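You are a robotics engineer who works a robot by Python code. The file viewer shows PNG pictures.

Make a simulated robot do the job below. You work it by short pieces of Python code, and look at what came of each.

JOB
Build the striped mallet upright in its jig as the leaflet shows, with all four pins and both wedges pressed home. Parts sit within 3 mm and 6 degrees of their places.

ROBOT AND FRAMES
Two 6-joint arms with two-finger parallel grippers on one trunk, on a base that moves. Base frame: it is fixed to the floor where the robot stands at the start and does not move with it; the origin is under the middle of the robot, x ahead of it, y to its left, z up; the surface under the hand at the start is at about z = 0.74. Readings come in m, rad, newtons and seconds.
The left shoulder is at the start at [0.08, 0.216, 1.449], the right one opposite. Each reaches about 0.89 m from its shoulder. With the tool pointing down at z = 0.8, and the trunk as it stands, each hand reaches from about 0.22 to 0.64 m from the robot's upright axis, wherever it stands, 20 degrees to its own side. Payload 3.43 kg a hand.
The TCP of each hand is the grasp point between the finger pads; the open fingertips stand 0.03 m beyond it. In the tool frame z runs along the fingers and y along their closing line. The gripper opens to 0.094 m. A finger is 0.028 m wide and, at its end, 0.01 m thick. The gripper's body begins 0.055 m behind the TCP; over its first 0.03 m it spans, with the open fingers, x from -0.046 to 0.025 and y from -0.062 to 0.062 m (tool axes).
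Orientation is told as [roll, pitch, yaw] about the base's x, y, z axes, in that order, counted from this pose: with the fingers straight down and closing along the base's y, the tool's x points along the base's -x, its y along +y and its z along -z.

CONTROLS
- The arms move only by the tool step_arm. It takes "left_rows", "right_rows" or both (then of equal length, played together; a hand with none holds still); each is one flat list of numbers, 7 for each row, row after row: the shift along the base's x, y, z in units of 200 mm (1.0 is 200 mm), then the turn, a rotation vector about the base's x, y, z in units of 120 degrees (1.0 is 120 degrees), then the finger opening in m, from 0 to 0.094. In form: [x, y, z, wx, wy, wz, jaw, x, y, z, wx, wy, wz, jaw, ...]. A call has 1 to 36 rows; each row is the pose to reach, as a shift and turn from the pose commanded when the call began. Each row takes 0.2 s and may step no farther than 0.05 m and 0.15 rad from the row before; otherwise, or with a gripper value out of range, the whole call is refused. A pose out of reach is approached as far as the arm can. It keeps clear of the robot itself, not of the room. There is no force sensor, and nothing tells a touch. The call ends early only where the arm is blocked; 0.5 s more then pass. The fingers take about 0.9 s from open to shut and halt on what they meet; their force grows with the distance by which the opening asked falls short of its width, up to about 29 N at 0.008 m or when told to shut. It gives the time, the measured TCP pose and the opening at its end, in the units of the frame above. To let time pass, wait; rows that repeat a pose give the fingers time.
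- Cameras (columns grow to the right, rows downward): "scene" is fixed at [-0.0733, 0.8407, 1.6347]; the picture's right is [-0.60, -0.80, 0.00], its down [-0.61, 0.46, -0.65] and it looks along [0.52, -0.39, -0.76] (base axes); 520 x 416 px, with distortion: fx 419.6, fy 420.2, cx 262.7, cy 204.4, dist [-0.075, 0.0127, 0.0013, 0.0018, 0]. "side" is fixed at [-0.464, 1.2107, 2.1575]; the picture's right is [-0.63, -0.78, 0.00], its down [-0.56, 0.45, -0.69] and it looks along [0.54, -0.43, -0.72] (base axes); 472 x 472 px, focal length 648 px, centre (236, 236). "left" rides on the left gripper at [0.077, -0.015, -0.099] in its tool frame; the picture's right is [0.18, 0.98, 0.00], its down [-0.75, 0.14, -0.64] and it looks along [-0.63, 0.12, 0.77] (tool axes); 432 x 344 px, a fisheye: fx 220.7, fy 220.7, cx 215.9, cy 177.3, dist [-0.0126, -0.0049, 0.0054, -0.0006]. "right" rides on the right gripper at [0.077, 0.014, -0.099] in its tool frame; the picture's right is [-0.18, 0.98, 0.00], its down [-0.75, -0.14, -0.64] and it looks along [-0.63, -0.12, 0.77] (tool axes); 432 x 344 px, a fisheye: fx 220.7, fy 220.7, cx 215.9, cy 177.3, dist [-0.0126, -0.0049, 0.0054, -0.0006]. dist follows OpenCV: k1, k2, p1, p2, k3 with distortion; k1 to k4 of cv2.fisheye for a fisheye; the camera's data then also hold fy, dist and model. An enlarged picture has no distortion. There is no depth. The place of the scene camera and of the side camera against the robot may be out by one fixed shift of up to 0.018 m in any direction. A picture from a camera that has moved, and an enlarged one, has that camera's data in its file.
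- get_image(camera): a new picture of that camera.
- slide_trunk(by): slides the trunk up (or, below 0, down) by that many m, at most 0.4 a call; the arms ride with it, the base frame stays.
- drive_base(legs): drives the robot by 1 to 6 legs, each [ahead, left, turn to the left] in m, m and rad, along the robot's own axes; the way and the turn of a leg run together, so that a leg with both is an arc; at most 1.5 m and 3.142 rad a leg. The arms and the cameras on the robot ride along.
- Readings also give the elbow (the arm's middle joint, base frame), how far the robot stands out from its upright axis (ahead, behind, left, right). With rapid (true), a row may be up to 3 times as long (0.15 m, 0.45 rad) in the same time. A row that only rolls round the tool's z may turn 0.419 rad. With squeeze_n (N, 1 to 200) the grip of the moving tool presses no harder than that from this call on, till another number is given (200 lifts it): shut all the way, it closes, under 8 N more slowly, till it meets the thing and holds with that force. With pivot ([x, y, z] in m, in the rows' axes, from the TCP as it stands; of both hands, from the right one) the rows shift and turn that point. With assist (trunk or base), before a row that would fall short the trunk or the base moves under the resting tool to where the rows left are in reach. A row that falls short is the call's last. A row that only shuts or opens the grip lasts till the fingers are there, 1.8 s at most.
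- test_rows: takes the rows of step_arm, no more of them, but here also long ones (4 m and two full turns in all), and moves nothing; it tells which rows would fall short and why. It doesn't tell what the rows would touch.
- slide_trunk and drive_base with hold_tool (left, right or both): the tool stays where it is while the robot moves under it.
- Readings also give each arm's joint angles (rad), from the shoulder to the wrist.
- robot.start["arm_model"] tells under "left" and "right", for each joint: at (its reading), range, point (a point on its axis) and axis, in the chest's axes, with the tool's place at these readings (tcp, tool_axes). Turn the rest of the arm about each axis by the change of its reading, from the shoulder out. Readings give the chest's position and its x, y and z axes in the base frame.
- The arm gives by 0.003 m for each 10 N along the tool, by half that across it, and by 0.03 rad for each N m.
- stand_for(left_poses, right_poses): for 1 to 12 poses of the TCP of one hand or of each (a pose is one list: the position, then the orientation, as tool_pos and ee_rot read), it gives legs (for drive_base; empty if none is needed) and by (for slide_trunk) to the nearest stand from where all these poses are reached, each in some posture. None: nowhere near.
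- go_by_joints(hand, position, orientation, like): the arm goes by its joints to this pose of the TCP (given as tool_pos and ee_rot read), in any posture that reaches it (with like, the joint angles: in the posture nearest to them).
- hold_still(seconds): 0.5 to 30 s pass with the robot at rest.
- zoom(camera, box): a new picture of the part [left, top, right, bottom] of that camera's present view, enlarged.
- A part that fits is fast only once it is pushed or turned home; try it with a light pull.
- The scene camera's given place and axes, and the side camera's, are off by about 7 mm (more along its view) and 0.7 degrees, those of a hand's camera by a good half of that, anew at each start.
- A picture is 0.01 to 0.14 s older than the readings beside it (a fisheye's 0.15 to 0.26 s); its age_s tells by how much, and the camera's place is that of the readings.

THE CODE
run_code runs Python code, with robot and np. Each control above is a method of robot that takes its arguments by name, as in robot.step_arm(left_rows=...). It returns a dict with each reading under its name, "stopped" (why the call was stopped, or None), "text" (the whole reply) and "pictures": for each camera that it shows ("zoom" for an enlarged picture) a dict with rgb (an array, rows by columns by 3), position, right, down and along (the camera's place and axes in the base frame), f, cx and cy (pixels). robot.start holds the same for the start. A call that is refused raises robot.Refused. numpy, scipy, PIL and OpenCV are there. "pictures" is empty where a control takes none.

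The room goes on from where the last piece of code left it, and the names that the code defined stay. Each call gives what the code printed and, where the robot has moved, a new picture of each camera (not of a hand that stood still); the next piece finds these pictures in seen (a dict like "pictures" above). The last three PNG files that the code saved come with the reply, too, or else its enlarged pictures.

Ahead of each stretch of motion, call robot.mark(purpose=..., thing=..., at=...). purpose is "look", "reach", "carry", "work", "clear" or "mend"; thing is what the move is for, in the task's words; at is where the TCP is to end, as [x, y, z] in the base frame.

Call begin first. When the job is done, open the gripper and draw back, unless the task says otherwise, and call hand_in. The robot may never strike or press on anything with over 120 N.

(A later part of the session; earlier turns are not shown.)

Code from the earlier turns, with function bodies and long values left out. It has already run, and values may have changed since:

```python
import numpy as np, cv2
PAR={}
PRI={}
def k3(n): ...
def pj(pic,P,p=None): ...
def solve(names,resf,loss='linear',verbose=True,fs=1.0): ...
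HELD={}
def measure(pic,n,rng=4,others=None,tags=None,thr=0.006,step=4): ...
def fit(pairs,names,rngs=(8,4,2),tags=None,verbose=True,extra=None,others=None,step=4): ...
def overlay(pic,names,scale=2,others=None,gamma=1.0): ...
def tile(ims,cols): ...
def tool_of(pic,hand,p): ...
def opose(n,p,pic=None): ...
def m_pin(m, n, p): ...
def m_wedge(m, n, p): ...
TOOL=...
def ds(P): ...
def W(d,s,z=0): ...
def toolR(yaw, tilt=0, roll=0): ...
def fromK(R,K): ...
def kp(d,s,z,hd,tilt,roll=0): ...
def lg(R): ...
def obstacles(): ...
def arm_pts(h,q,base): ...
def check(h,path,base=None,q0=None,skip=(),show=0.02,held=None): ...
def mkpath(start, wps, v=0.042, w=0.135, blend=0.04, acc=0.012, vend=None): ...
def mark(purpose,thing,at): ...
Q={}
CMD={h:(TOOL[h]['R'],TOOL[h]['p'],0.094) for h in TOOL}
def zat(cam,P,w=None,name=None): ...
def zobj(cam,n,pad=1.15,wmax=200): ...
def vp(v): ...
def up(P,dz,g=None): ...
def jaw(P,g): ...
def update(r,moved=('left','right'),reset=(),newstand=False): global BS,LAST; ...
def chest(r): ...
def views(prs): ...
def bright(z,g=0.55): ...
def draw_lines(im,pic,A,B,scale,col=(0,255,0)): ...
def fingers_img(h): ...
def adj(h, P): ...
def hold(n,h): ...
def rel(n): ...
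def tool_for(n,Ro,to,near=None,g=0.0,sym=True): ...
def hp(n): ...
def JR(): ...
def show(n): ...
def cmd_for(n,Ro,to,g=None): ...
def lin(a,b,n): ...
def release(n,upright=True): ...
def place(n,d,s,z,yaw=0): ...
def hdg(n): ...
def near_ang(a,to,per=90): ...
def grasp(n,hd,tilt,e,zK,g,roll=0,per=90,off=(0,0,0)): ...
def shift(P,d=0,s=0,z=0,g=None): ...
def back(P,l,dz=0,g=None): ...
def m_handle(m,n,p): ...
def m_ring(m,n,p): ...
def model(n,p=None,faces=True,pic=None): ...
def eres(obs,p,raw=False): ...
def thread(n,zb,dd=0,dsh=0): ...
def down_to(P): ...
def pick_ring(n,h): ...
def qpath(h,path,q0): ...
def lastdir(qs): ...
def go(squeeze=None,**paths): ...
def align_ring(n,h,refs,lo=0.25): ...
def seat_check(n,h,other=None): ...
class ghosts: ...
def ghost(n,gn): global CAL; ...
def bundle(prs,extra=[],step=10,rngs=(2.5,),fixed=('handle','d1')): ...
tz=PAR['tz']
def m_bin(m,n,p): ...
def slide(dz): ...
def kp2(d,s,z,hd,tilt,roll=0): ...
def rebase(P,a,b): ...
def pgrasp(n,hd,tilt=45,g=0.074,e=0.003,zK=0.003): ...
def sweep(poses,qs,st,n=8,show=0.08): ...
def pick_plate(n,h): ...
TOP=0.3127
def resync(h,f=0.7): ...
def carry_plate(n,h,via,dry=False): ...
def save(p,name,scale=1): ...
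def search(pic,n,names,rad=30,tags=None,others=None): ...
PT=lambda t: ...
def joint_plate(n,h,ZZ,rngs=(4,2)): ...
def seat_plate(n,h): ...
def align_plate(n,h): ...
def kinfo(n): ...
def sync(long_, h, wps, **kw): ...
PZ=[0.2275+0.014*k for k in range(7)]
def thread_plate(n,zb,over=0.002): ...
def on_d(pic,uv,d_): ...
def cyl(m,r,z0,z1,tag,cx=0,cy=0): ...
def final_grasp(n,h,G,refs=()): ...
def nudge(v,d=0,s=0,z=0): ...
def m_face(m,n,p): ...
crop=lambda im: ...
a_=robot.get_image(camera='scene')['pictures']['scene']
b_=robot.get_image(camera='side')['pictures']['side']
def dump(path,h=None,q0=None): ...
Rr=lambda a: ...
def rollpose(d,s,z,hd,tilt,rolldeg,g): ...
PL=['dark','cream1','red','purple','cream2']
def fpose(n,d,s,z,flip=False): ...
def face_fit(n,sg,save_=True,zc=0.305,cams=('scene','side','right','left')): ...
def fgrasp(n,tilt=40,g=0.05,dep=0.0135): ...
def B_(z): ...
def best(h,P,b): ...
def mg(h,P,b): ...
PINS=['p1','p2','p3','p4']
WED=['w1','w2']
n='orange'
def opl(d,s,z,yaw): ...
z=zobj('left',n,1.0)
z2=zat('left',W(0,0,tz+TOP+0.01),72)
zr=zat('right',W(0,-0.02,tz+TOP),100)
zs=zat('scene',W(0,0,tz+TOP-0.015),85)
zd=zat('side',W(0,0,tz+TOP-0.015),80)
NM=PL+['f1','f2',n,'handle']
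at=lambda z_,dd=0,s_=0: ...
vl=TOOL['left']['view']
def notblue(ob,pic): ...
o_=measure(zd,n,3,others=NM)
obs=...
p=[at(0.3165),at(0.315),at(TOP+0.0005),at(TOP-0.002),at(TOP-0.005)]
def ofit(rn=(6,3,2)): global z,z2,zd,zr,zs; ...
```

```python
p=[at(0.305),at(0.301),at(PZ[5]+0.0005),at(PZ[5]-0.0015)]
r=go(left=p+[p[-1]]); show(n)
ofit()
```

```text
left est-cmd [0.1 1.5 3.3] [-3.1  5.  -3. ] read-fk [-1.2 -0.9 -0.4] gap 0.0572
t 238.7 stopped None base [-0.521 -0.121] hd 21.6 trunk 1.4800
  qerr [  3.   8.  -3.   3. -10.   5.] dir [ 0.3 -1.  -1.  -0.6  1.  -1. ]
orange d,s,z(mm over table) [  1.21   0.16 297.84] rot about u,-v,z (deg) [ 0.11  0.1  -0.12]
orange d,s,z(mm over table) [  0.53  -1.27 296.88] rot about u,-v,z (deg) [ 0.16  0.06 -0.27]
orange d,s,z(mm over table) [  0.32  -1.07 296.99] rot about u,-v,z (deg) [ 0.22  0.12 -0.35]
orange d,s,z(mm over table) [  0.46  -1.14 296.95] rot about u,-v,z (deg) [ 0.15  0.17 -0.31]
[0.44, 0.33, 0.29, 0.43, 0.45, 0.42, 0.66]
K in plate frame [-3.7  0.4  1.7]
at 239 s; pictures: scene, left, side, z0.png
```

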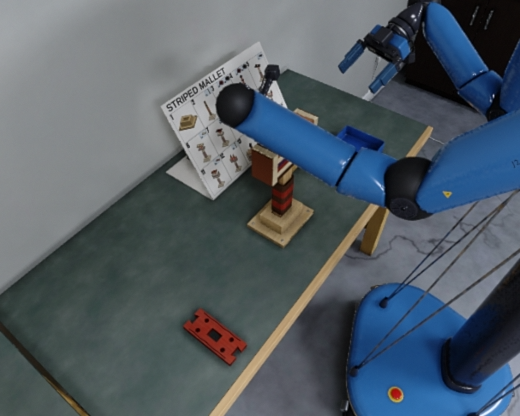

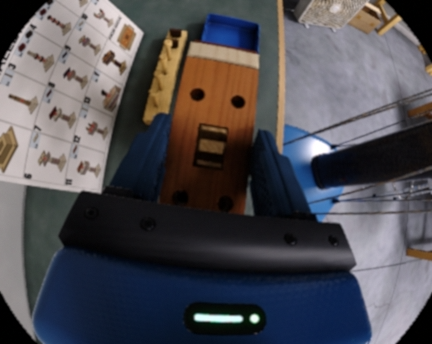

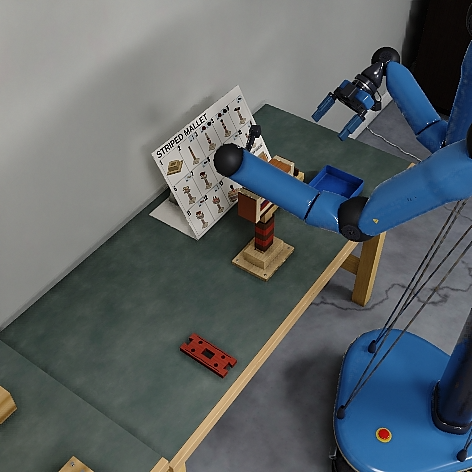

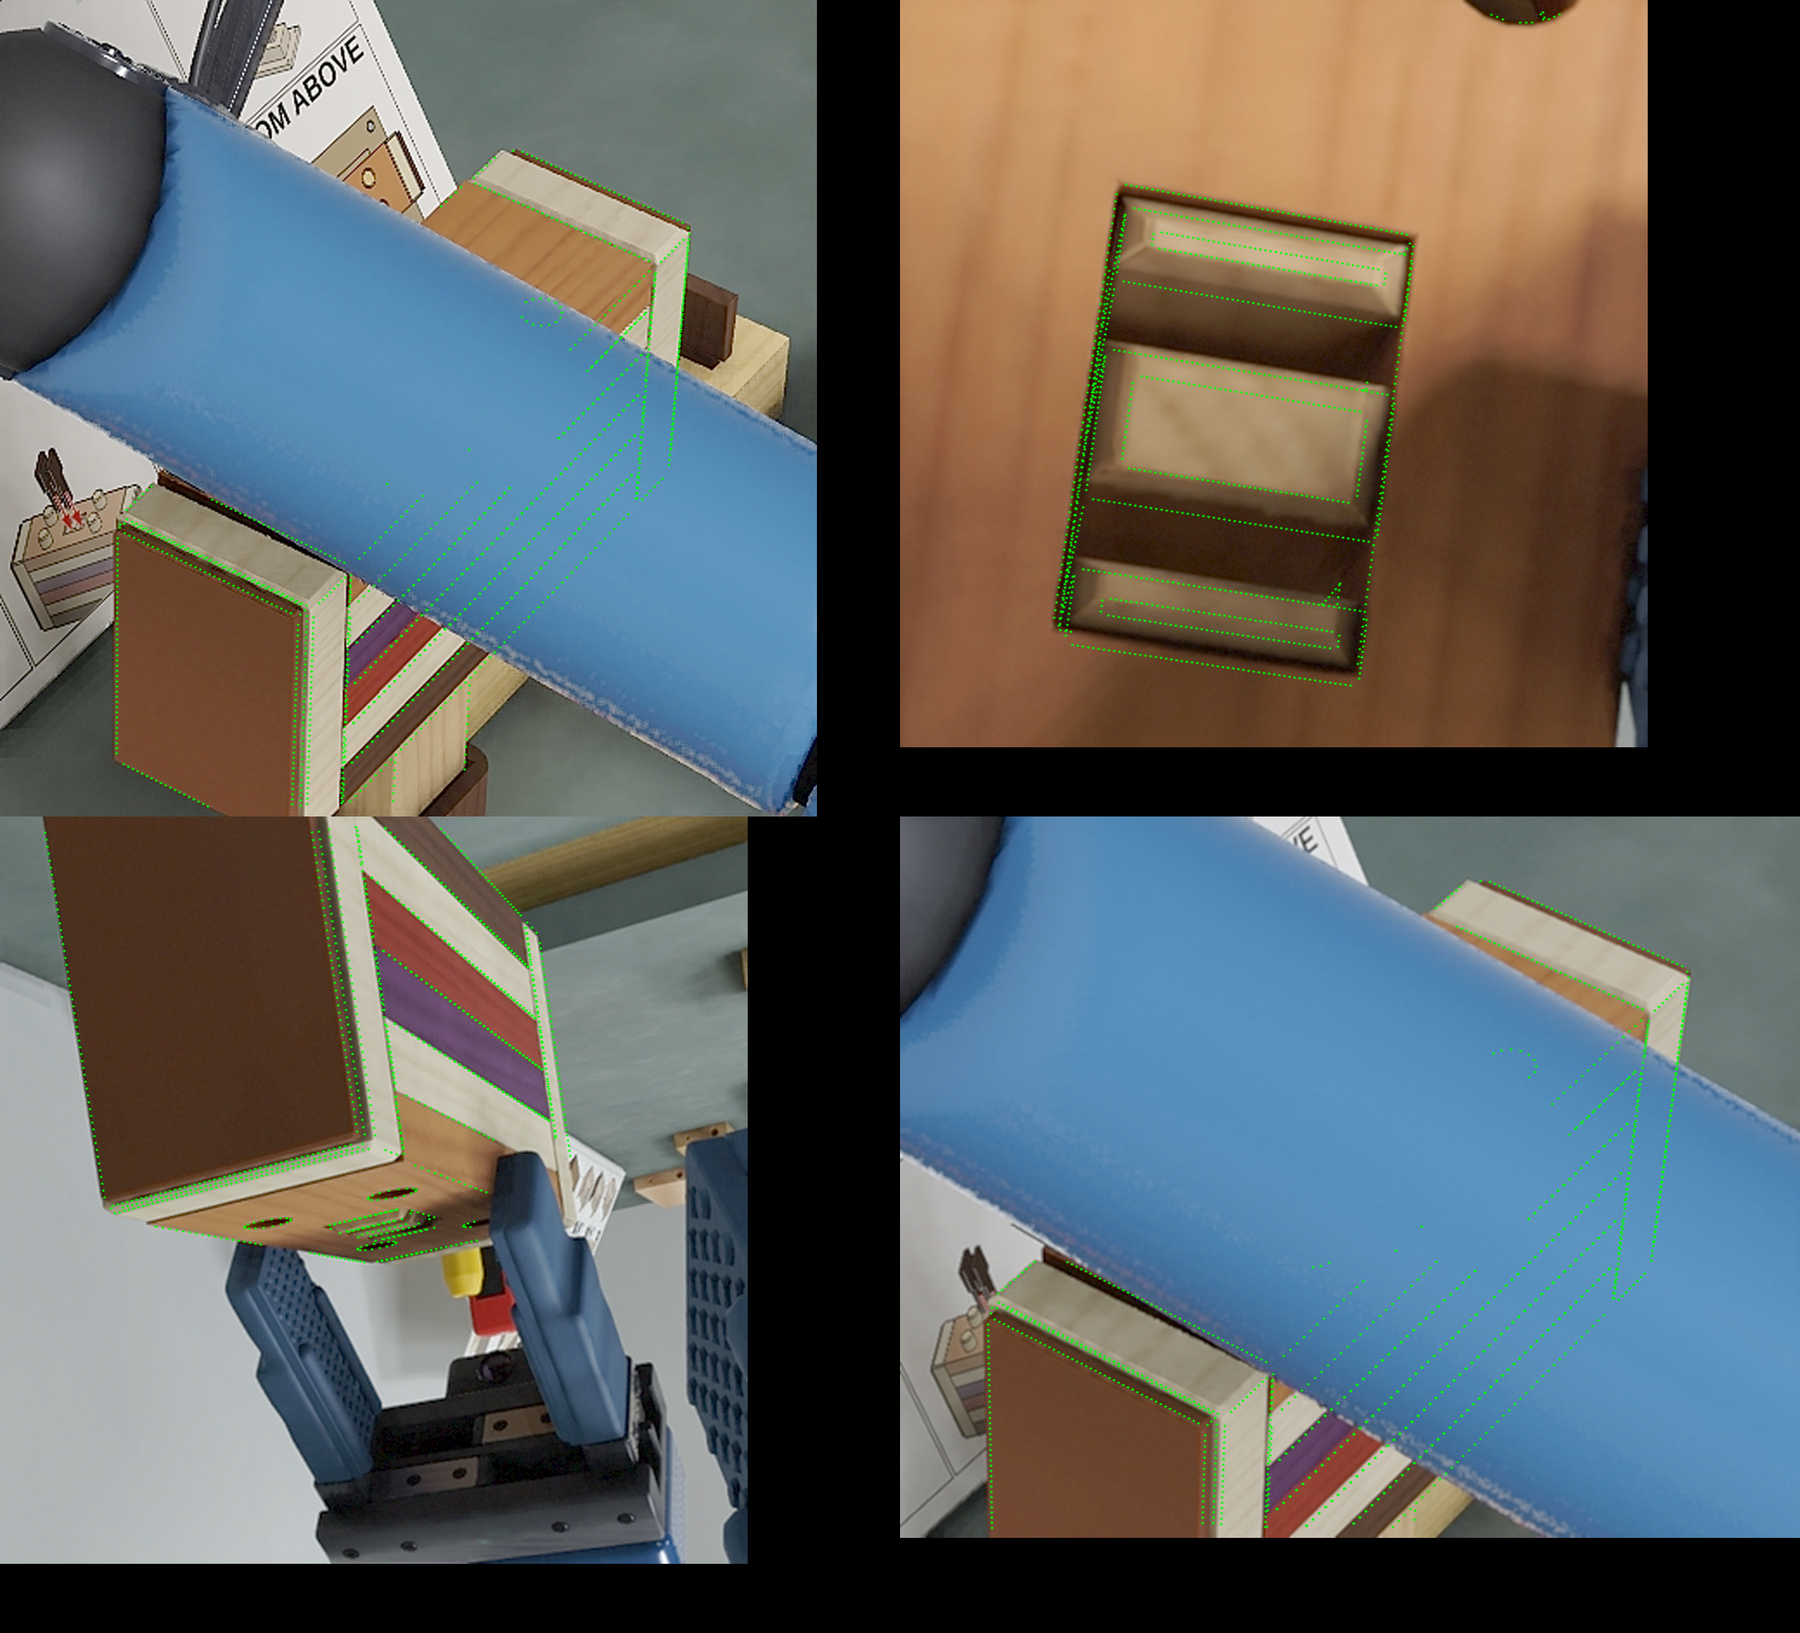

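```python
HELD.clear(); place('orange',0,0,PZ[5]); ST=PL+['f1','f2','orange']
q_=Q['left']; A_=arm_pts('left',q_,BS); print(type(A_), np.shape(A_[0]) if isinstance(A_,(tuple,list)) else np.shape(A_)); 
print(A_ if np.size(A_[0])<10 else '')
print([ (k_) for k_ in obstacles()])
print({k_:round(v_*1000,2) for k_,v_ in PAR.items() if k_.startswith('pn') or k_.startswith('pin') or k_.startswith('wd') or k_.startswith('wg') or k_.startswith('rk') or k_.startswith('rack')})
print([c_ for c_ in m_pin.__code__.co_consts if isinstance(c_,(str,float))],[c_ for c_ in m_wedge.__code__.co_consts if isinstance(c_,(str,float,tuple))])
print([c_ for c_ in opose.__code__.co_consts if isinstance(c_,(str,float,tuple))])
```

```text
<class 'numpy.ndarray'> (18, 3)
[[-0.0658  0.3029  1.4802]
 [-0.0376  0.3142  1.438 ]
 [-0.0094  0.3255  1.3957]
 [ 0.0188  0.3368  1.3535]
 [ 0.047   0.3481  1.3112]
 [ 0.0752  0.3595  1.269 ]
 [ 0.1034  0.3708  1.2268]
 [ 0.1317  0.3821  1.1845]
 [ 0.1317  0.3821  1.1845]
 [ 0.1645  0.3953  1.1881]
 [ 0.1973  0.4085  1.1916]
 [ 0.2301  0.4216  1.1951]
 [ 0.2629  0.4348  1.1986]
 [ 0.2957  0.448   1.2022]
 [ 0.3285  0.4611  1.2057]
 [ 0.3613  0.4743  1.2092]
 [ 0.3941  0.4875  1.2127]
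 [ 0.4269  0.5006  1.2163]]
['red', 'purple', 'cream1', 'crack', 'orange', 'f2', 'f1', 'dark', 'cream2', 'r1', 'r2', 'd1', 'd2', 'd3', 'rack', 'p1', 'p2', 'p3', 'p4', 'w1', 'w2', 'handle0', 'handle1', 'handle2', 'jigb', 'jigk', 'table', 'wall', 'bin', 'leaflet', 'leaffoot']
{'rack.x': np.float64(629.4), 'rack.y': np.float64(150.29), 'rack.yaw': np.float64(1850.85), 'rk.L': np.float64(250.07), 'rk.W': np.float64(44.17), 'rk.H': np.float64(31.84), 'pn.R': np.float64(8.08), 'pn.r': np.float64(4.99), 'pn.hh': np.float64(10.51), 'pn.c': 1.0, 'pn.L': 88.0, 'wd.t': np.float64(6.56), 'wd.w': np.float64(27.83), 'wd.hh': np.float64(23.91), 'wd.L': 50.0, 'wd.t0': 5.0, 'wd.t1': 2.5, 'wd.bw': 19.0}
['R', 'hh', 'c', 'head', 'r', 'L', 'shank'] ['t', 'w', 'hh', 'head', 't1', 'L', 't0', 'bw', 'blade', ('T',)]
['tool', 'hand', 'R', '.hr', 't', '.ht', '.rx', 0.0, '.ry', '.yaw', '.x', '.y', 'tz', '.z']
at 239 s; pictures: none, as the robot has not moved
```

```python
CAMP=[np.array(a_['position']),np.array(b_['position'])]
TG=[W(d_,s_,tz+z_) for d_ in(-0.03,0.03) for s_ in(-0.09,0.09) for z_ in(0.28,0.42)]
def los(h,P_,q,TG=TG):
    pts=np.r_[arm_pts(h,q,BS),[P_[1],P_[1]-0.1*P_[0][:,2],P_[1]-0.1*P_[0][:,2]+0.077*P_[0][:,0]]]
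    m=9
    for C in CAMP:
        for T in TG:
            u=T-C; t=np.clip((pts-C)@u/(u@u),0,1); m=min(m,np.min(np.linalg.norm(pts-C-t[:,None]*u,axis=1)))
    return m
for d_,s_,z_,hd,tilt in [(0,0.25,1.06,-90,45),(0,0.33,1.04,-70,45),(-0.05,0.30,1.0,-70,45),(-0.08,0.30,1.0,-60,45),(-0.08,0.26,0.96,-60,45),(-0.1,0.25,0.95,-60,45),(-0.1,0.25,0.95,-70,60),(-0.05,0.35,1.0,-60,45),(-0.1,0.30,0.97,-70,55)]:
    P_=rollpose(d_,s_,z_,hd,tilt,180,0.074); b=best('left',P_,BS)
    print((d_,s_,z_,hd,tilt),b, None if b is None else round(los('left',P_,b[0]),3))
def pinG(n,hd=20,tilt=45,dep=0.0095,g=0.030):
    R=toolR(hd,tilt); Ro,t=opose(n,PAR); return (R,fromK(R,t-dep*Ro[:,2]),g)
for hd in (10,20,30):
    G=pinG('p1',hd); print(hd); check('right',[up(G,z_) for z_ in (0,0.04,0.08,0.12)],show=0.05,q0=best('right',G,BS)[0])
```

```text
(0, 0.25, 1.06, -90, 45) (array([ 0.12,  0.79,  0.  ,  0.76,  0.71, -1.9 ,  1.19]), np.float64(0.11)) 0.025
(0, 0.33, 1.04, -70, 45) (array([ 0.27,  0.79,  0.  ,  0.69,  0.75, -1.71,  1.3 ]), np.float64(0.3)) 0.067
(-0.05, 0.3, 1.0, -70, 45) (array([ 0.28,  0.55,  0.  ,  0.99,  0.76, -1.76,  1.33]), np.float64(0.24)) 0.102
(-0.08, 0.3, 1.0, -60, 45) (array([ 0.33,  0.39,  0.  ,  1.26,  0.79, -1.75,  1.5 ]), np.float64(0.26)) 0.1
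(-0.08, 0.26, 0.96, -60, 45) (array([ 0.26,  0.32,  0.  ,  1.24,  0.78, -1.64,  1.48]), np.float64(0.37)) 0.097
(-0.1, 0.25, 0.95, -60, 45) (array([ 0.27,  0.25,  0.  ,  1.3 ,  0.78, -1.64,  1.47]), np.float64(0.36)) 0.096
(-0.1, 0.25, 0.95, -70, 60) (array([ 0.32,  0.41,  0.  ,  0.93,  0.97, -1.75,  1.19]), np.float64(0.26)) 0.125
(-0.05, 0.35, 1.0, -60, 45) (array([ 0.36,  0.58,  0.  ,  0.94,  0.77, -1.69,  1.38]), np.float64(0.32)) 0.133
(-0.1, 0.3, 0.97, -70, 55) (array([ 0.38,  0.48,  0.  ,  0.92,  0.88, -1.8 ,  1.19]), np.float64(0.21)) 0.139
10
right rows 4 unreach [] margin 0.80  dq 0.17 | p2:tip 4@0, p1:tip 4@0, f2:body 9@3, red:body 29@3, dark:body 29@2, purple:body 29@3, cream1:body 29@2, cream2:body 29@3, orange:body 29@3, p3:fing 39@0
20
right rows 4 unreach [] margin 0.80  dq 0.17 | p1:tip 4@0, p2:tip 4@0, f2:body 19@1, p3:fing 36@0, cream1:body 38@2, cream2:body 38@3, red:body 38@2, orange:body 38@3, purple:body 38@3, dark:body 38@1
30
right rows 4 unreach [] margin 0.81  dq 0.17 | p1:tip 3@0, p2:tip 6@0, f2:body 26@2, p3:fing 35@0, cream1:body 44@2, cream2:body 44@3, red:body 44@2, orange:body 45@3, purple:body 46@3, dark:body 46@2
at 239 s; pictures: none, as the robot has not moved
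```

```python
c=CMD['left']; o=up(c,0.003,0.078)
LP=rollpose(-0.05,0.32,1.0,-65,45,180,0.078)
pl_=mkpath(o,[shift(o,s=0.03,z=0.026),rollpose(-0.01,0.17,1.085,-82,45,180,0.078),LP],blend=0.05)
check('left',pl_,show=0.03)
G=pinG('p1',30); HV=up(G,0.028)
w1_=kp(0.05,-0.19,tz+0.20,42,48); w1_=(w1_[0],w1_[1],0.030)
pr_=mkpath(CMD['right'],[w1_,up(G,0.05),HV],blend=0.04); dump(pr_,'right'); check('right',pr_,show=0.05)
print(len(pl_),len(pr_))
```

```text
left rows 11 unreach [] margin 0.09 (4, array([-0.01,  0.54,  0.  ,  1.28,  0.82, -1.92,  1.58])) dq 0.08 | orange:tip 9@0, cream2:tip 13@0, f1:tip 16@2, purple:tip 25@0, handle2:tip 28@0
0 [-0.05  -0.234  1.102] hd 70 tilt 54 xz -0.81 0.03 [ 0.73 -0.16  0.    2.19  0.99 -1.84 -1.19] 0.17
1 [-0.037 -0.229  1.084] hd 66 tilt 53 xz -0.80 0.03 [ 0.69 -0.18  0.    2.15  0.94 -1.74 -1.18] 0.27
2 [-0.019 -0.222  1.058] hd 61 tilt 52 xz -0.79 0.03 [ 0.63 -0.19  0.    2.09  0.86 -1.58 -1.15] 0.43
3 [ 0.003 -0.213  1.026] hd 54 tilt 50 xz -0.77 0.03 [ 0.55 -0.2   0.    2.01  0.78 -1.39 -1.08] 0.56
4 [ 0.025 -0.205  0.995] hd 47 tilt 49 xz -0.75 0.03 [ 0.47 -0.19  0.    1.91  0.69 -1.21 -0.99] 0.65
5 [ 0.046 -0.192  0.965] hd 41 tilt 48 xz -0.74 0.03 [ 0.37 -0.16  0.    1.8   0.59 -1.03 -0.85] 0.76
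6 [ 0.066 -0.171  0.939] hd 36 tilt 46 xz -0.72 0.03 [ 0.27 -0.11  0.    1.68  0.48 -0.89 -0.68] 0.88
7 [ 0.083 -0.153  0.917] hd 32 tilt 45 xz -0.71 0.03 [ 0.19 -0.05  0.    1.56  0.37 -0.79 -0.52] 1.0
8 [ 0.09  -0.145  0.897] hd 30 tilt 45 xz -0.71 0.03 [ 0.16 -0.02  0.    1.47  0.33 -0.72 -0.47] 1.1
9 [ 0.09  -0.145  0.887] hd 30 tilt 45 xz -0.71 0.03 [ 0.16 -0.01  0.    1.43  0.34 -0.68 -0.49] 1.13
right rows 10 unreach [] margin 0.17  dq 0.19 | p1:tip 20@9, p2:tip 23@9, f2:body 27@8, dark:body 46@8
11 10
at 239 s; pictures: none, as the robot has not moved
```

```python
mark('clear','orange plate',o[1])
r=go(left=[o])
mark('reach','first pin',HV[1])
L_=max(len(pl_),len(pr_))+1
r=go(left=pl_+[pl_[-1]]*(L_-len(pl_)),right=pr_+[pr_[-1]]*(L_-len(pr_)))
zs=zat('scene',W(0,0,tz+0.29),85); zd=zat('side',W(0,0,tz+0.29),80); zr=zat('right',W(0.1,-0.14,tz+0.065),130); zr2=zat('right',W(0.1,-0.14,tz+0.09),72)
save(tile([overlay(z_,ST+['handle'],2,gamma=0.8) for z_ in (zs,zd)]+[overlay(z_,PINS+['rack'],2,gamma=0.8) for z_ in (zr,zr2)],2),'z0.png')
```

```text
left est-cmd [-1.2  0.1 -0. ] [-3.4  6.1  3.8] read-fk [ 0.2  0.4 -0.4] gap 0.0776
t 239.4 stopped None base [-0.521 -0.121] hd 21.6 trunk 1.4800
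  qerr [ 1. -2.  3.  2. -3.  8.] dir [-0.   0.2  1.   0.3 -1.   1. ]
left est-cmd [ 1.2  0.8 -1. ] [0.8 2.5 0.6] read-fk [-1.  -0.3 -2.6] gap 0.0776
right est-cmd [-1.4  0.5  0.7] [ 2.3 -0.1  2.1] read-fk [ 0.2 -0.2 -1.3] gap 0.0297
t 242.3 stopped None base [-0.521 -0.121] hd 21.6 trunk 1.4800
  qerr [-2.  6. -9. -3.  4. -1.] dir [ 1.  1. -1. -1.  1. -1.]
  qerr [-2. -4.  7.  1. -1.  2.] dir [-1.  1. -1.  1.  1. -1.]
at 242 s; pictures: scene, right, left, side, z0.png
```

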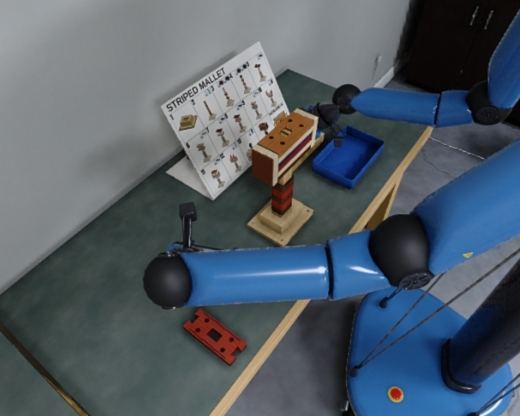

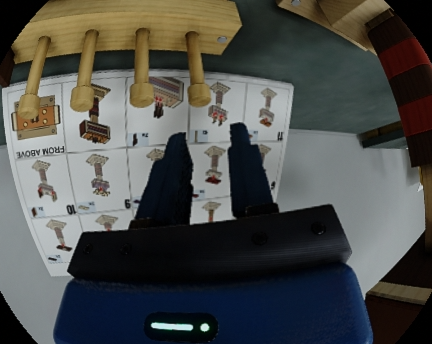

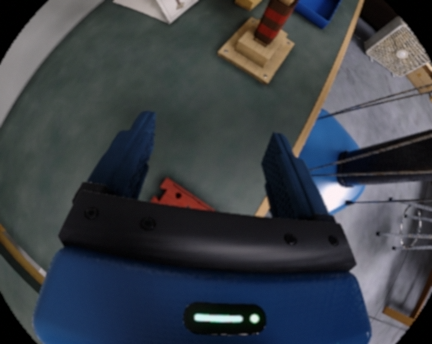

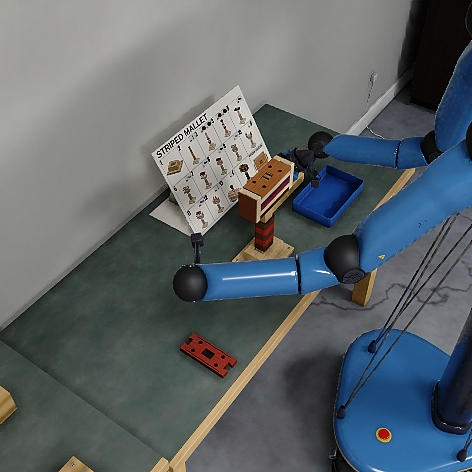

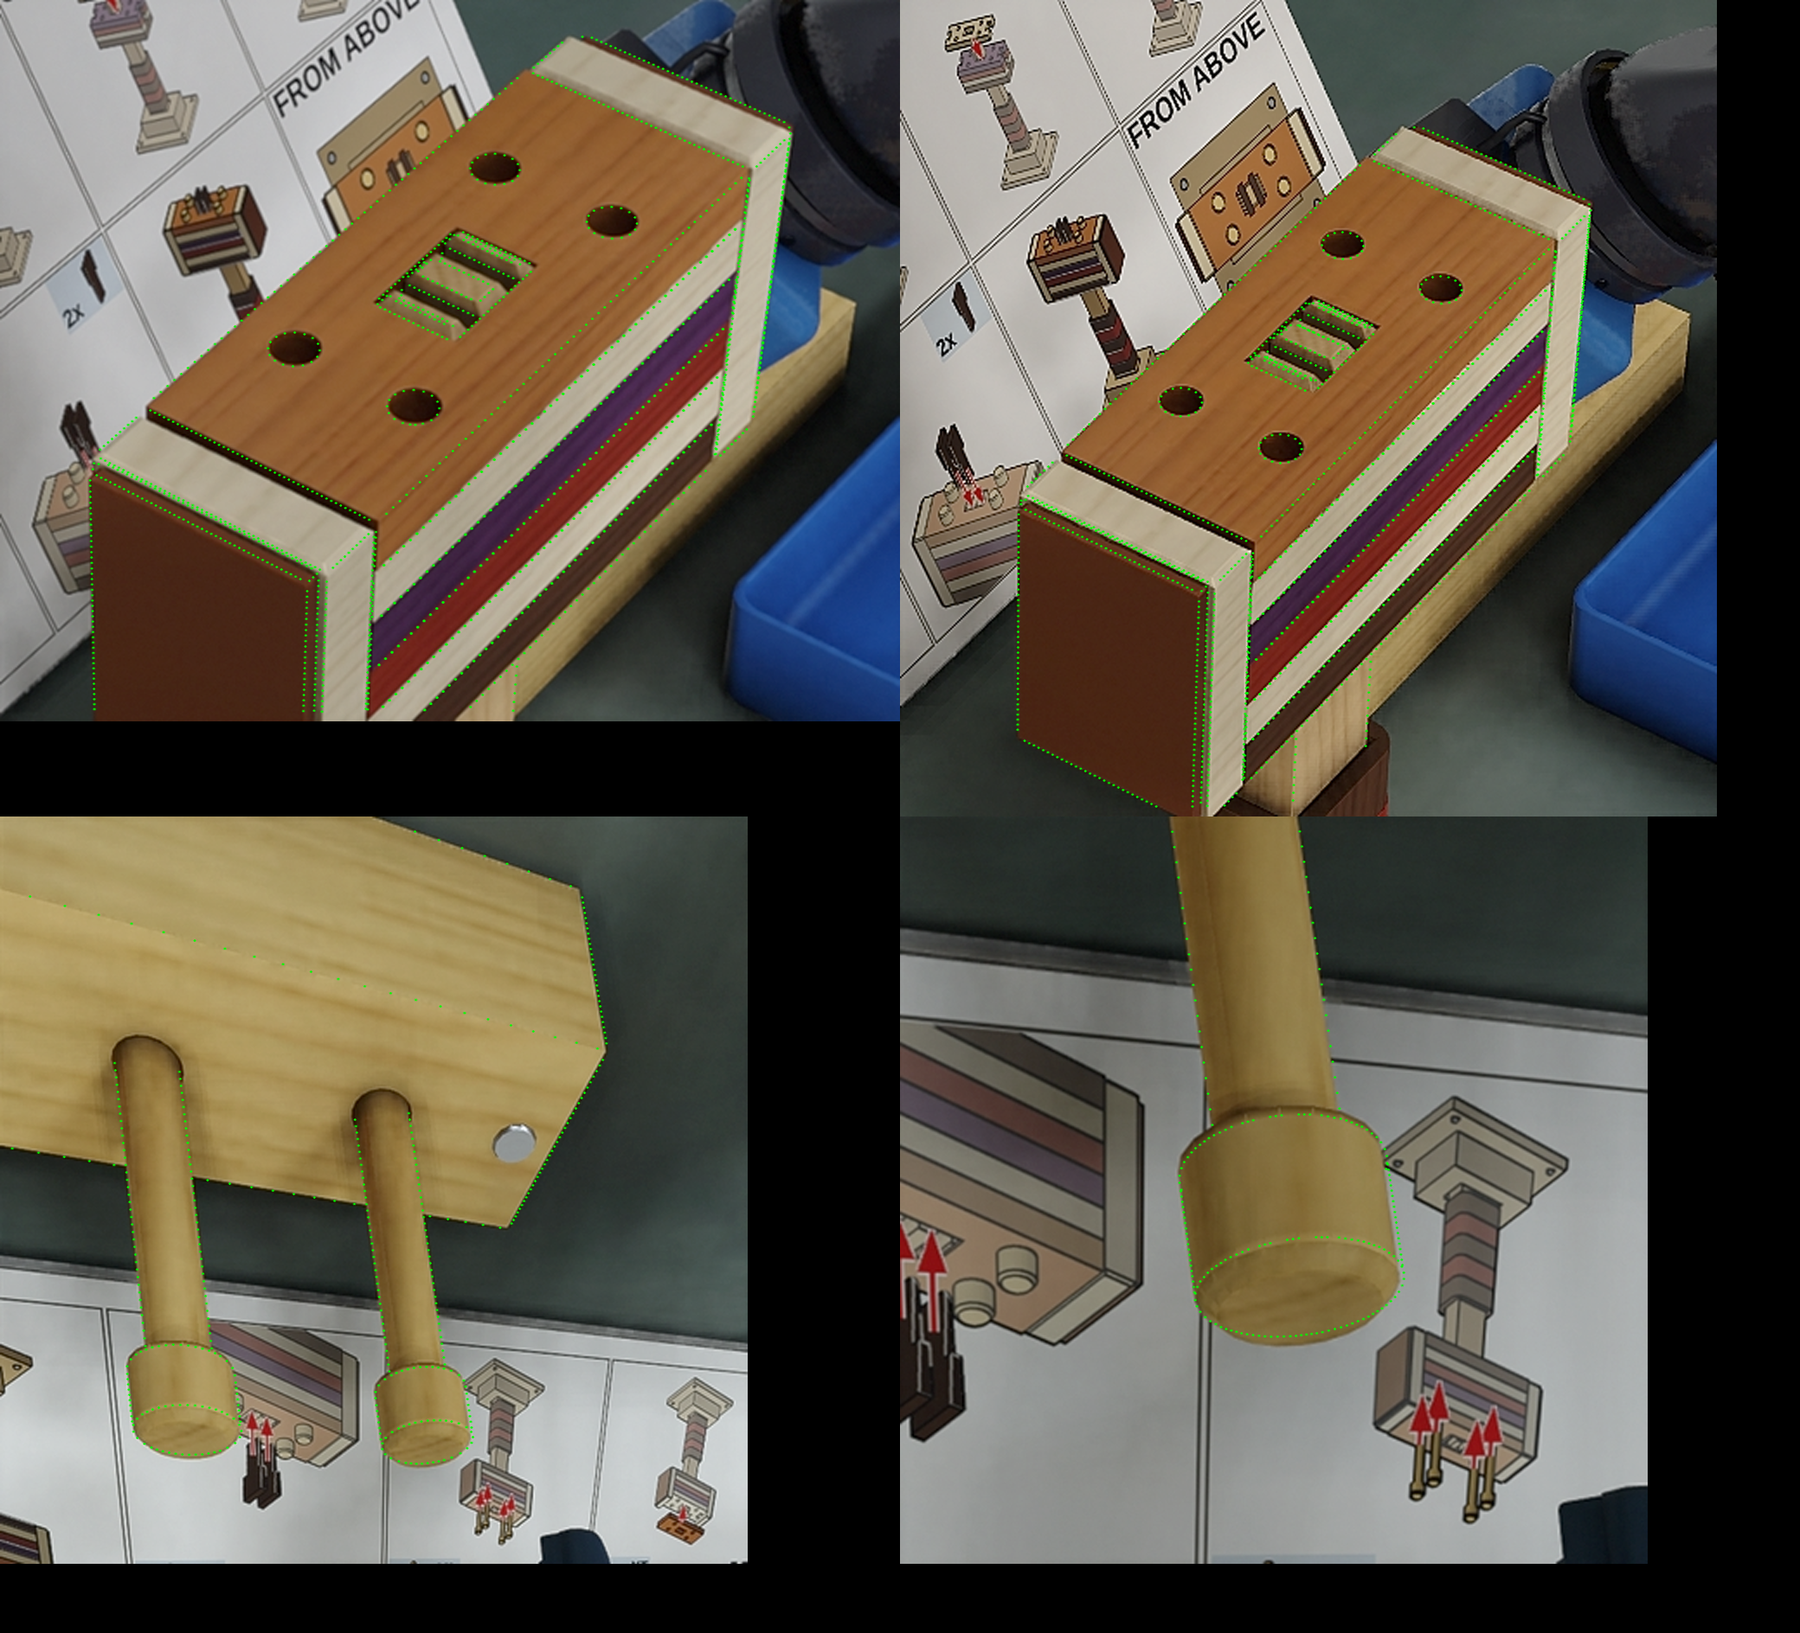

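```python
vr=TOOL['right']['view']
zr3=zat('right',W(0.1,-0.22,tz+0.06),130)
RK=PINS+['rack']
fit([(zr,'rack'),(zr3,'rack'),(zr,'p1'),(zr,'p2'),(zr2,'p1'),(zr3,'p3'),(zr3,'p4'),(zr3,'p2')],vp(vr),rngs=(5,3,2),others=RK+WED)
print([k_ for k_ in PAR if k_.startswith('p1')])
# head outline in the close picture
def circ_pts(n,zz,rad):
    Ro,t=opose(n,PAR); a=np.linspace(0,2*np.pi,90); return t+np.c_[rad*np.cos(a),rad*np.sin(a),zz+0*a]@Ro.T
import cv2
im=cv2.resize(zr2['rgb'],None,fx=3,fy=3,interpolation=cv2.INTER_CUBIC); im=(255*(im/255.)**0.7).astype(np.uint8)
for zz,rad,col in((0,0.007,(255,0,0)),(-0.001,0.008,(0,255,0)),(-0.011,0.008,(0,255,255)),(-0.012,0.008,(0,0,255))):
    for u_ in pj(zr2,circ_pts('p1',zz,rad)): cv2.circle(im,(int(round(u_[0]*3+1)),int(round(u_[1]*3+1))),1,col,-1)
save(im[380:1050,350:1000],'z0.png',2)
for x in ST: pass
fit([(zs,'orange'),(zd,'orange')],['orange.x','orange.y','orange.yaw'],rngs=(3,2),others=ST+['handle']); show('orange')
```

```text
right93.t0=-0.30(0.05) right93.t1=-0.12(0.04) right93.t2=0.42(0.03) right93.r0=0.52(0.36) right93.r1=-0.05(0.42) right93.r2=0.15(0.38)
right/rack 88/96 med 0.14; right/rack 90/90 med 0.18; right/p1 119/122 med 0.25; right/p2 130/133 med 0.33; right/p1 139/154 med 0.45; right/p3 84/84 med 0.71; right/p4 94/94 med 0.23; right/p2 81/81 med 0.28
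['p1.x', 'p1.y', 'p1.yaw', 'p1.z', 'p1.rx', 'p1.ry']
orange.x=470.30(0.02) orange.y=342.94(0.02) orange.yaw=1854.44(0.45)
scene/orange 364/364 med 0.33; side/orange 337/337 med 0.25
orange d,s,z(mm over table) [  0.29  -0.65 297.5 ] rot about u,-v,z (deg) [0.   0.   0.25]
at 242 s; pictures: z0.png
```

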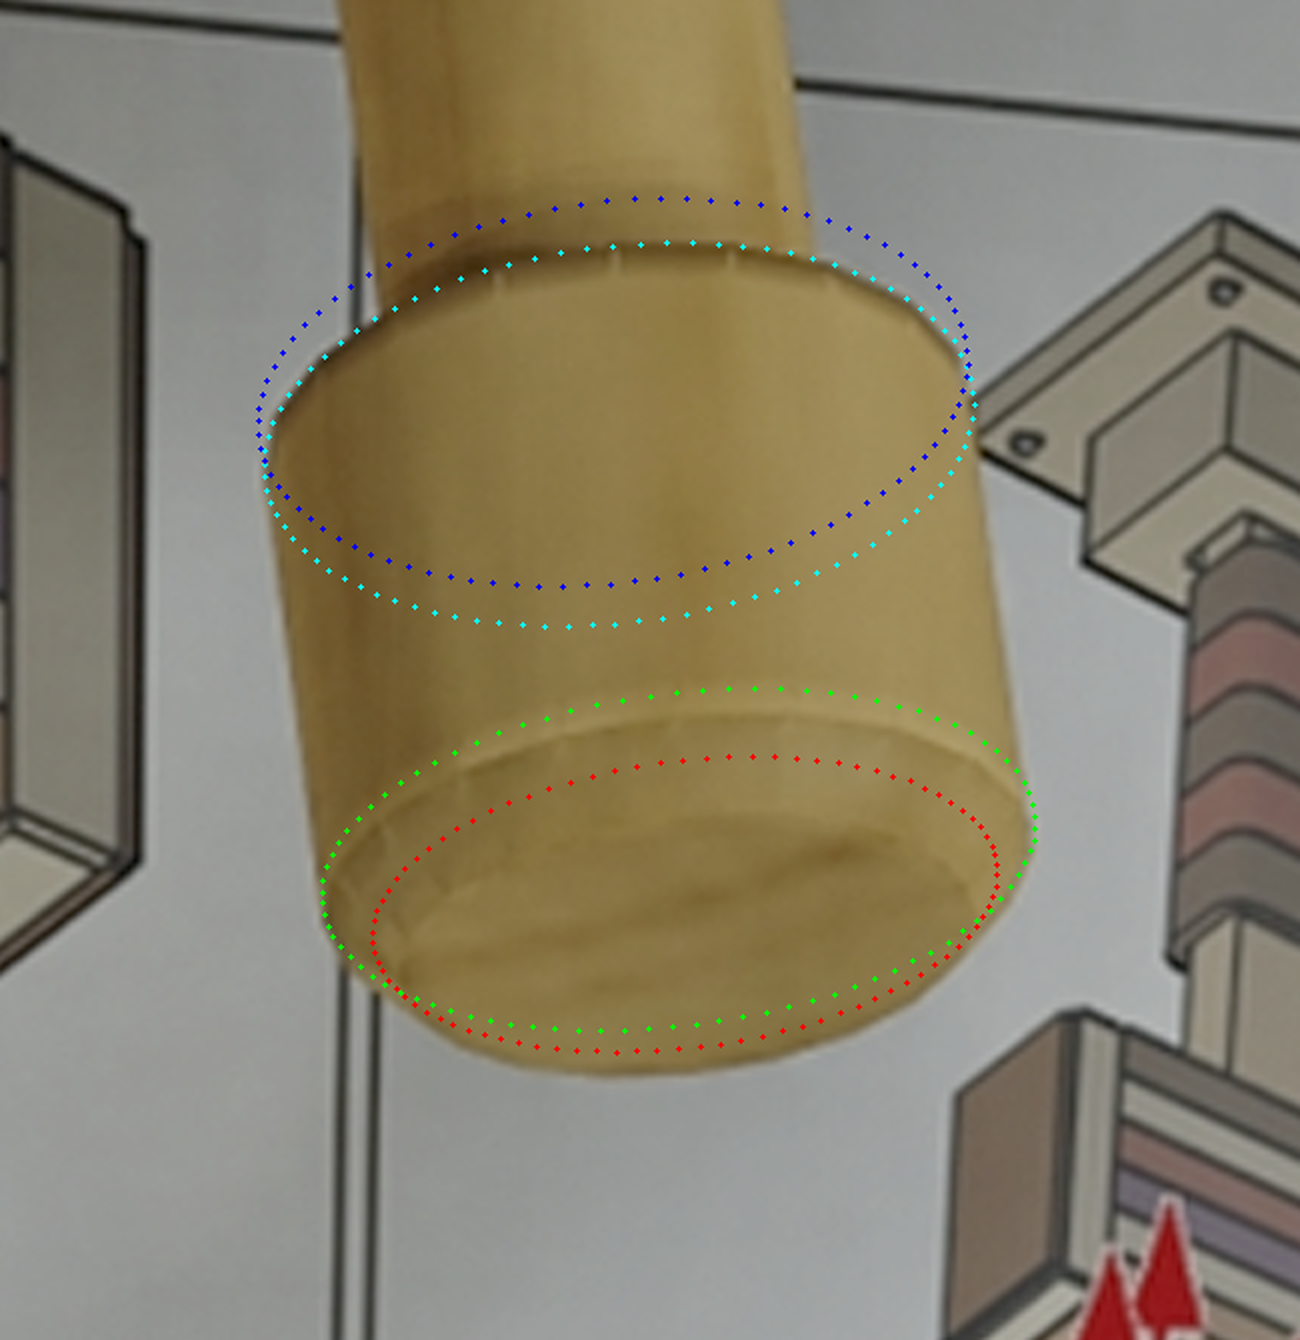

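```python
PAR['pn.c']=0.0015; PAR['pn.hh']=0.0115; PAR['pn.R']=0.008; PAR['pn.L']=0.092
for x in PINS: PAR[x+'.z']+=0.001
for x in PINS:
    for k_ in ('.z',):
        if x+k_ in PRI: PRI[x+k_]=(PAR[x+k_],PRI[x+k_][1])
try: MODC.clear()
except Exception as e: print('no cache',e)
fit([(zr,'p1'),(zr2,'p1')],['p1.x','p1.y','p1.z'],rngs=(3,2),others=RK+WED); show('p1')
n='p1'; h='right'
G=pinG(n,30,dep=0.0115); G2=adj(h,G); print(np.round((G2[1]-G[1])*1000,1))
save(overlay(zr2,['p1'],2,gamma=0.7),'z0.png')
```

```text
no cache name 'MODC' is not defined
p1.x=604.80(0.15) p1.y=236.90(0.11) p1.z=96.85(0.10)
right/p1 123/123 med 0.27; right/p1 143/153 med 0.44
p1 d,s,z(mm over table) [ 100.34 -139.66   96.85] rot about u,-v,z (deg) [-0.12  0.2  73.99]
[ 1.7 -0.4 -1.1]
at 242 s; pictures: z0.png
```

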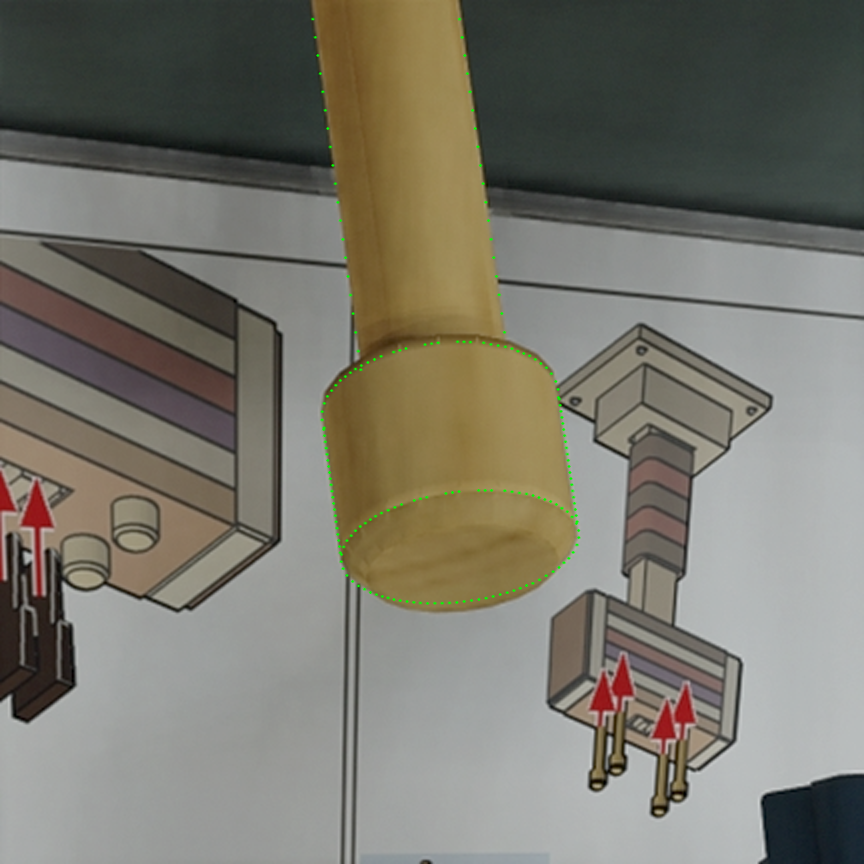

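```python
mark('reach','first pin',G2[1])
pg=mkpath(CMD[h],[G2],vend=(0.008,0.006))
r=go(right=pg+[pg[-1]])
def rackfit(n,others_=None):
    vr=TOOL['right']['view']; P_=opose(n,PAR)[1]
    za=zat('right',P_+[0,0,-0.035],140); zb=zat('right',P_+[0,0,-0.008],72)
    left_=[x for x in PINS if x not in DONEP]
    prs=[(za,'rack')]+[(za,x) for x in left_ if abs(ds(opose(x,PAR)[1])[1]-ds(P_)[1])<0.05]+[(zb,n)]
    fit(prs,vp(vr),rngs=(6,3,2),others=left_+WED+['rack'])
    Rt,pt=tool_of({'tool':TOOL},'right',PAR); K=pt+Rt@[0.014,0,0.03]; e=K-P_
    f_=np.array([Rt[0,2],Rt[1,2],0]); f_/=np.linalg.norm(f_)
    print('K rel pin top: fwd %.1f side %.1f z %.1f'%(e@f_*1000,e@Rt[:,1]*1000,e[2]*1000))
    return za,zb
DONEP=[]
za,zb=rackfit(n)
save(tile([overlay(z_,PINS+['rack'],2,gamma=0.7) for z_ in (za,zb)],2),'z0.png')
```

```text
right est-cmd [-1.9 -0.1  1. ] [ 3.5 -0.5  1.4] read-fk [-1.4 -0.3 -1. ] gap 0.0297
t 243.4 stopped None base [-0.521 -0.121] hd 21.6 trunk 1.4800
  qerr [-0. -6.  9.  4. -2. -2.] dir [ 0.8  1.  -1.   1.   1.  -1. ]
right94.t0=-0.58(0.07) right94.t1=-1.16(0.05) right94.t2=0.49(0.03) right94.r0=-1.01(0.63) right94.r1=1.52(0.71) right94.r2=-0.22(0.96)
right/rack 48/89 med 0.46; right/p1 112/128 med 0.26; right/p2 110/137 med 0.35; right/p1 98/142 med 0.51
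K rel pin top: fwd -1.7 side -0.5 z -11.2
at 243 s; pictures: scene, right, side, z0.png
```

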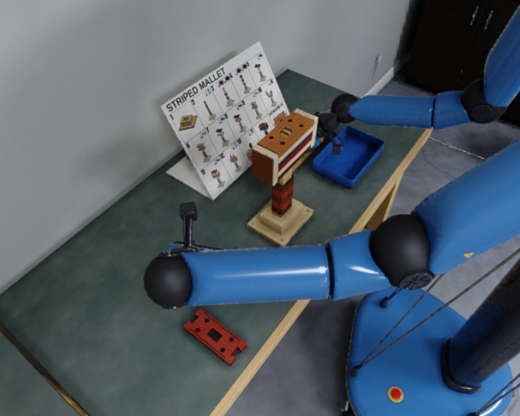

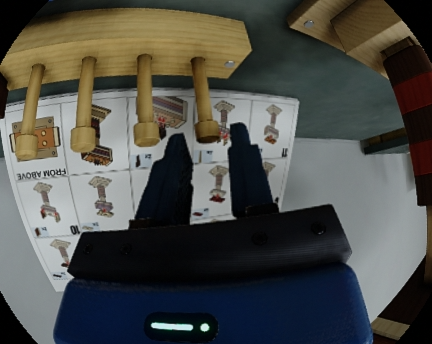

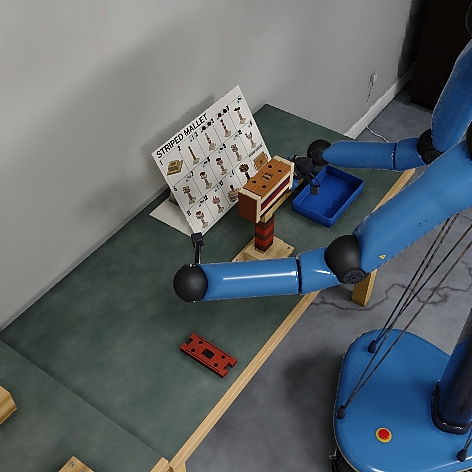

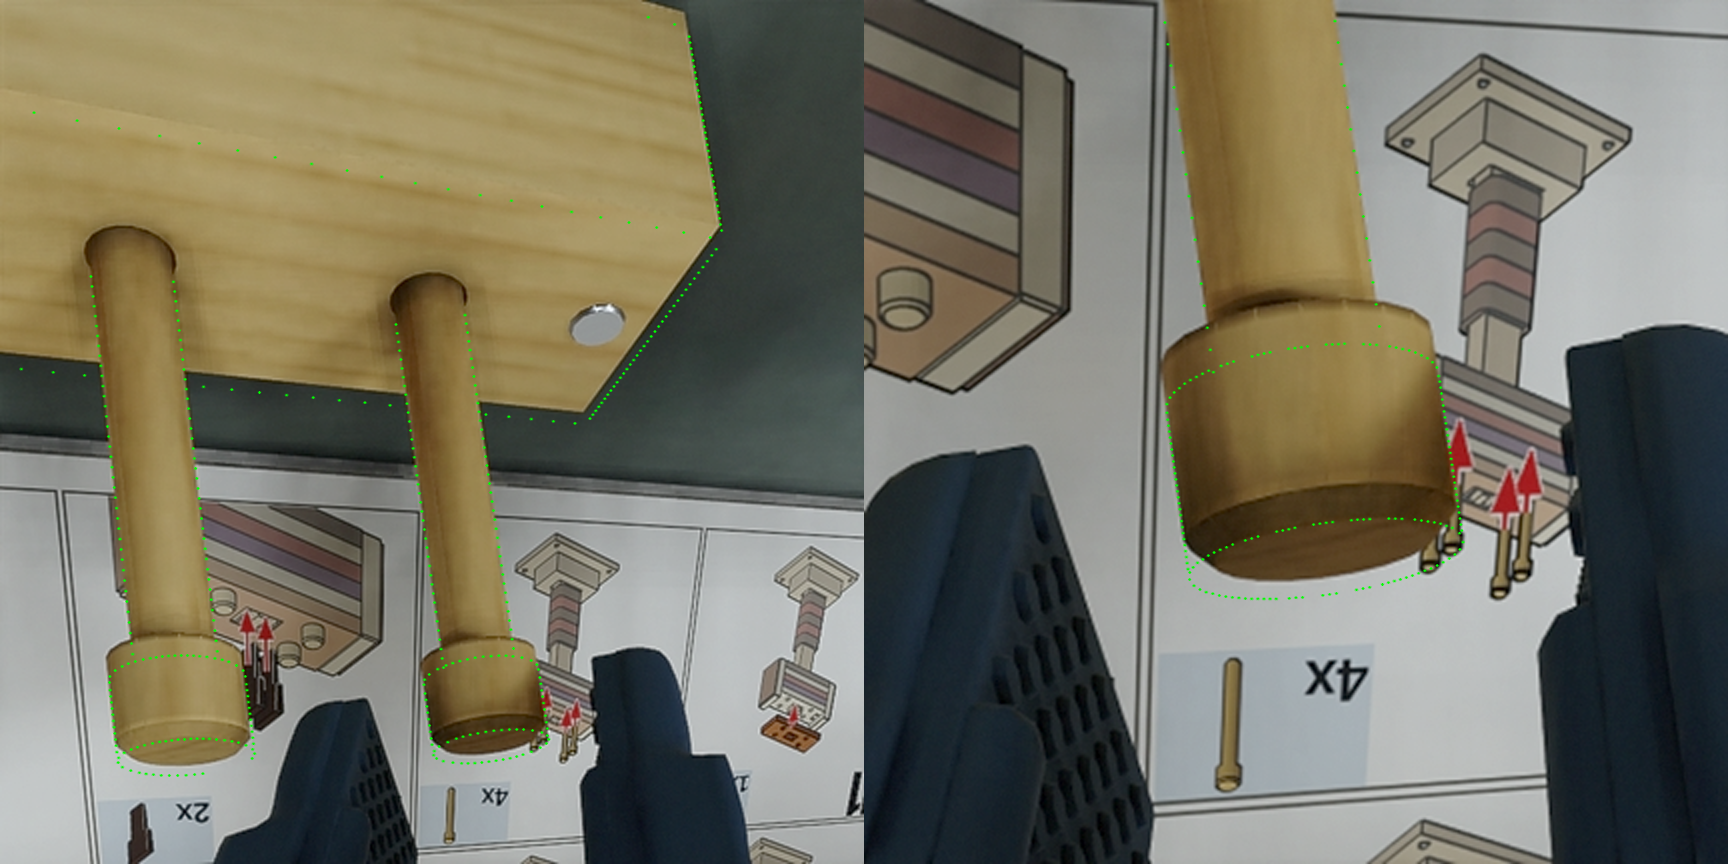

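```python
r=go(right=[jaw(CMD[h],0.0)])
za,zb=rackfit(n)
save(tile([overlay(z_,PINS+['rack'],2,gamma=0.7) for z_ in (za,zb)],2),'z0.png')
```

```text
right est-cmd [-1.4 -0.8  1.5] [ 2.7 -1.9  0.8] read-fk [-0.6  0.6 -2.1] gap 0.0145
t 244.5 stopped None base [-0.521 -0.121] hd 21.6 trunk 1.4800
  qerr [ 2. -8. 14.  2. -4. -2.] dir [ 0.  0. -0.  0. -0. -0.]
right95.t0=-0.96(0.07) right95.t1=0.07(0.04) right95.t2=-0.58(0.03) right95.r0=-1.48(0.44) right95.r1=0.25(0.61) right95.r2=-1.02(0.84)
right/rack 88/90 med 0.16; right/p1 99/99 med 0.34; right/p2 139/141 med 0.30; right/p1 74/79 med 0.54
K rel pin top: fwd -1.2 side -0.3 z -11.7
at 245 s; pictures: scene, right, side, z0.png
```

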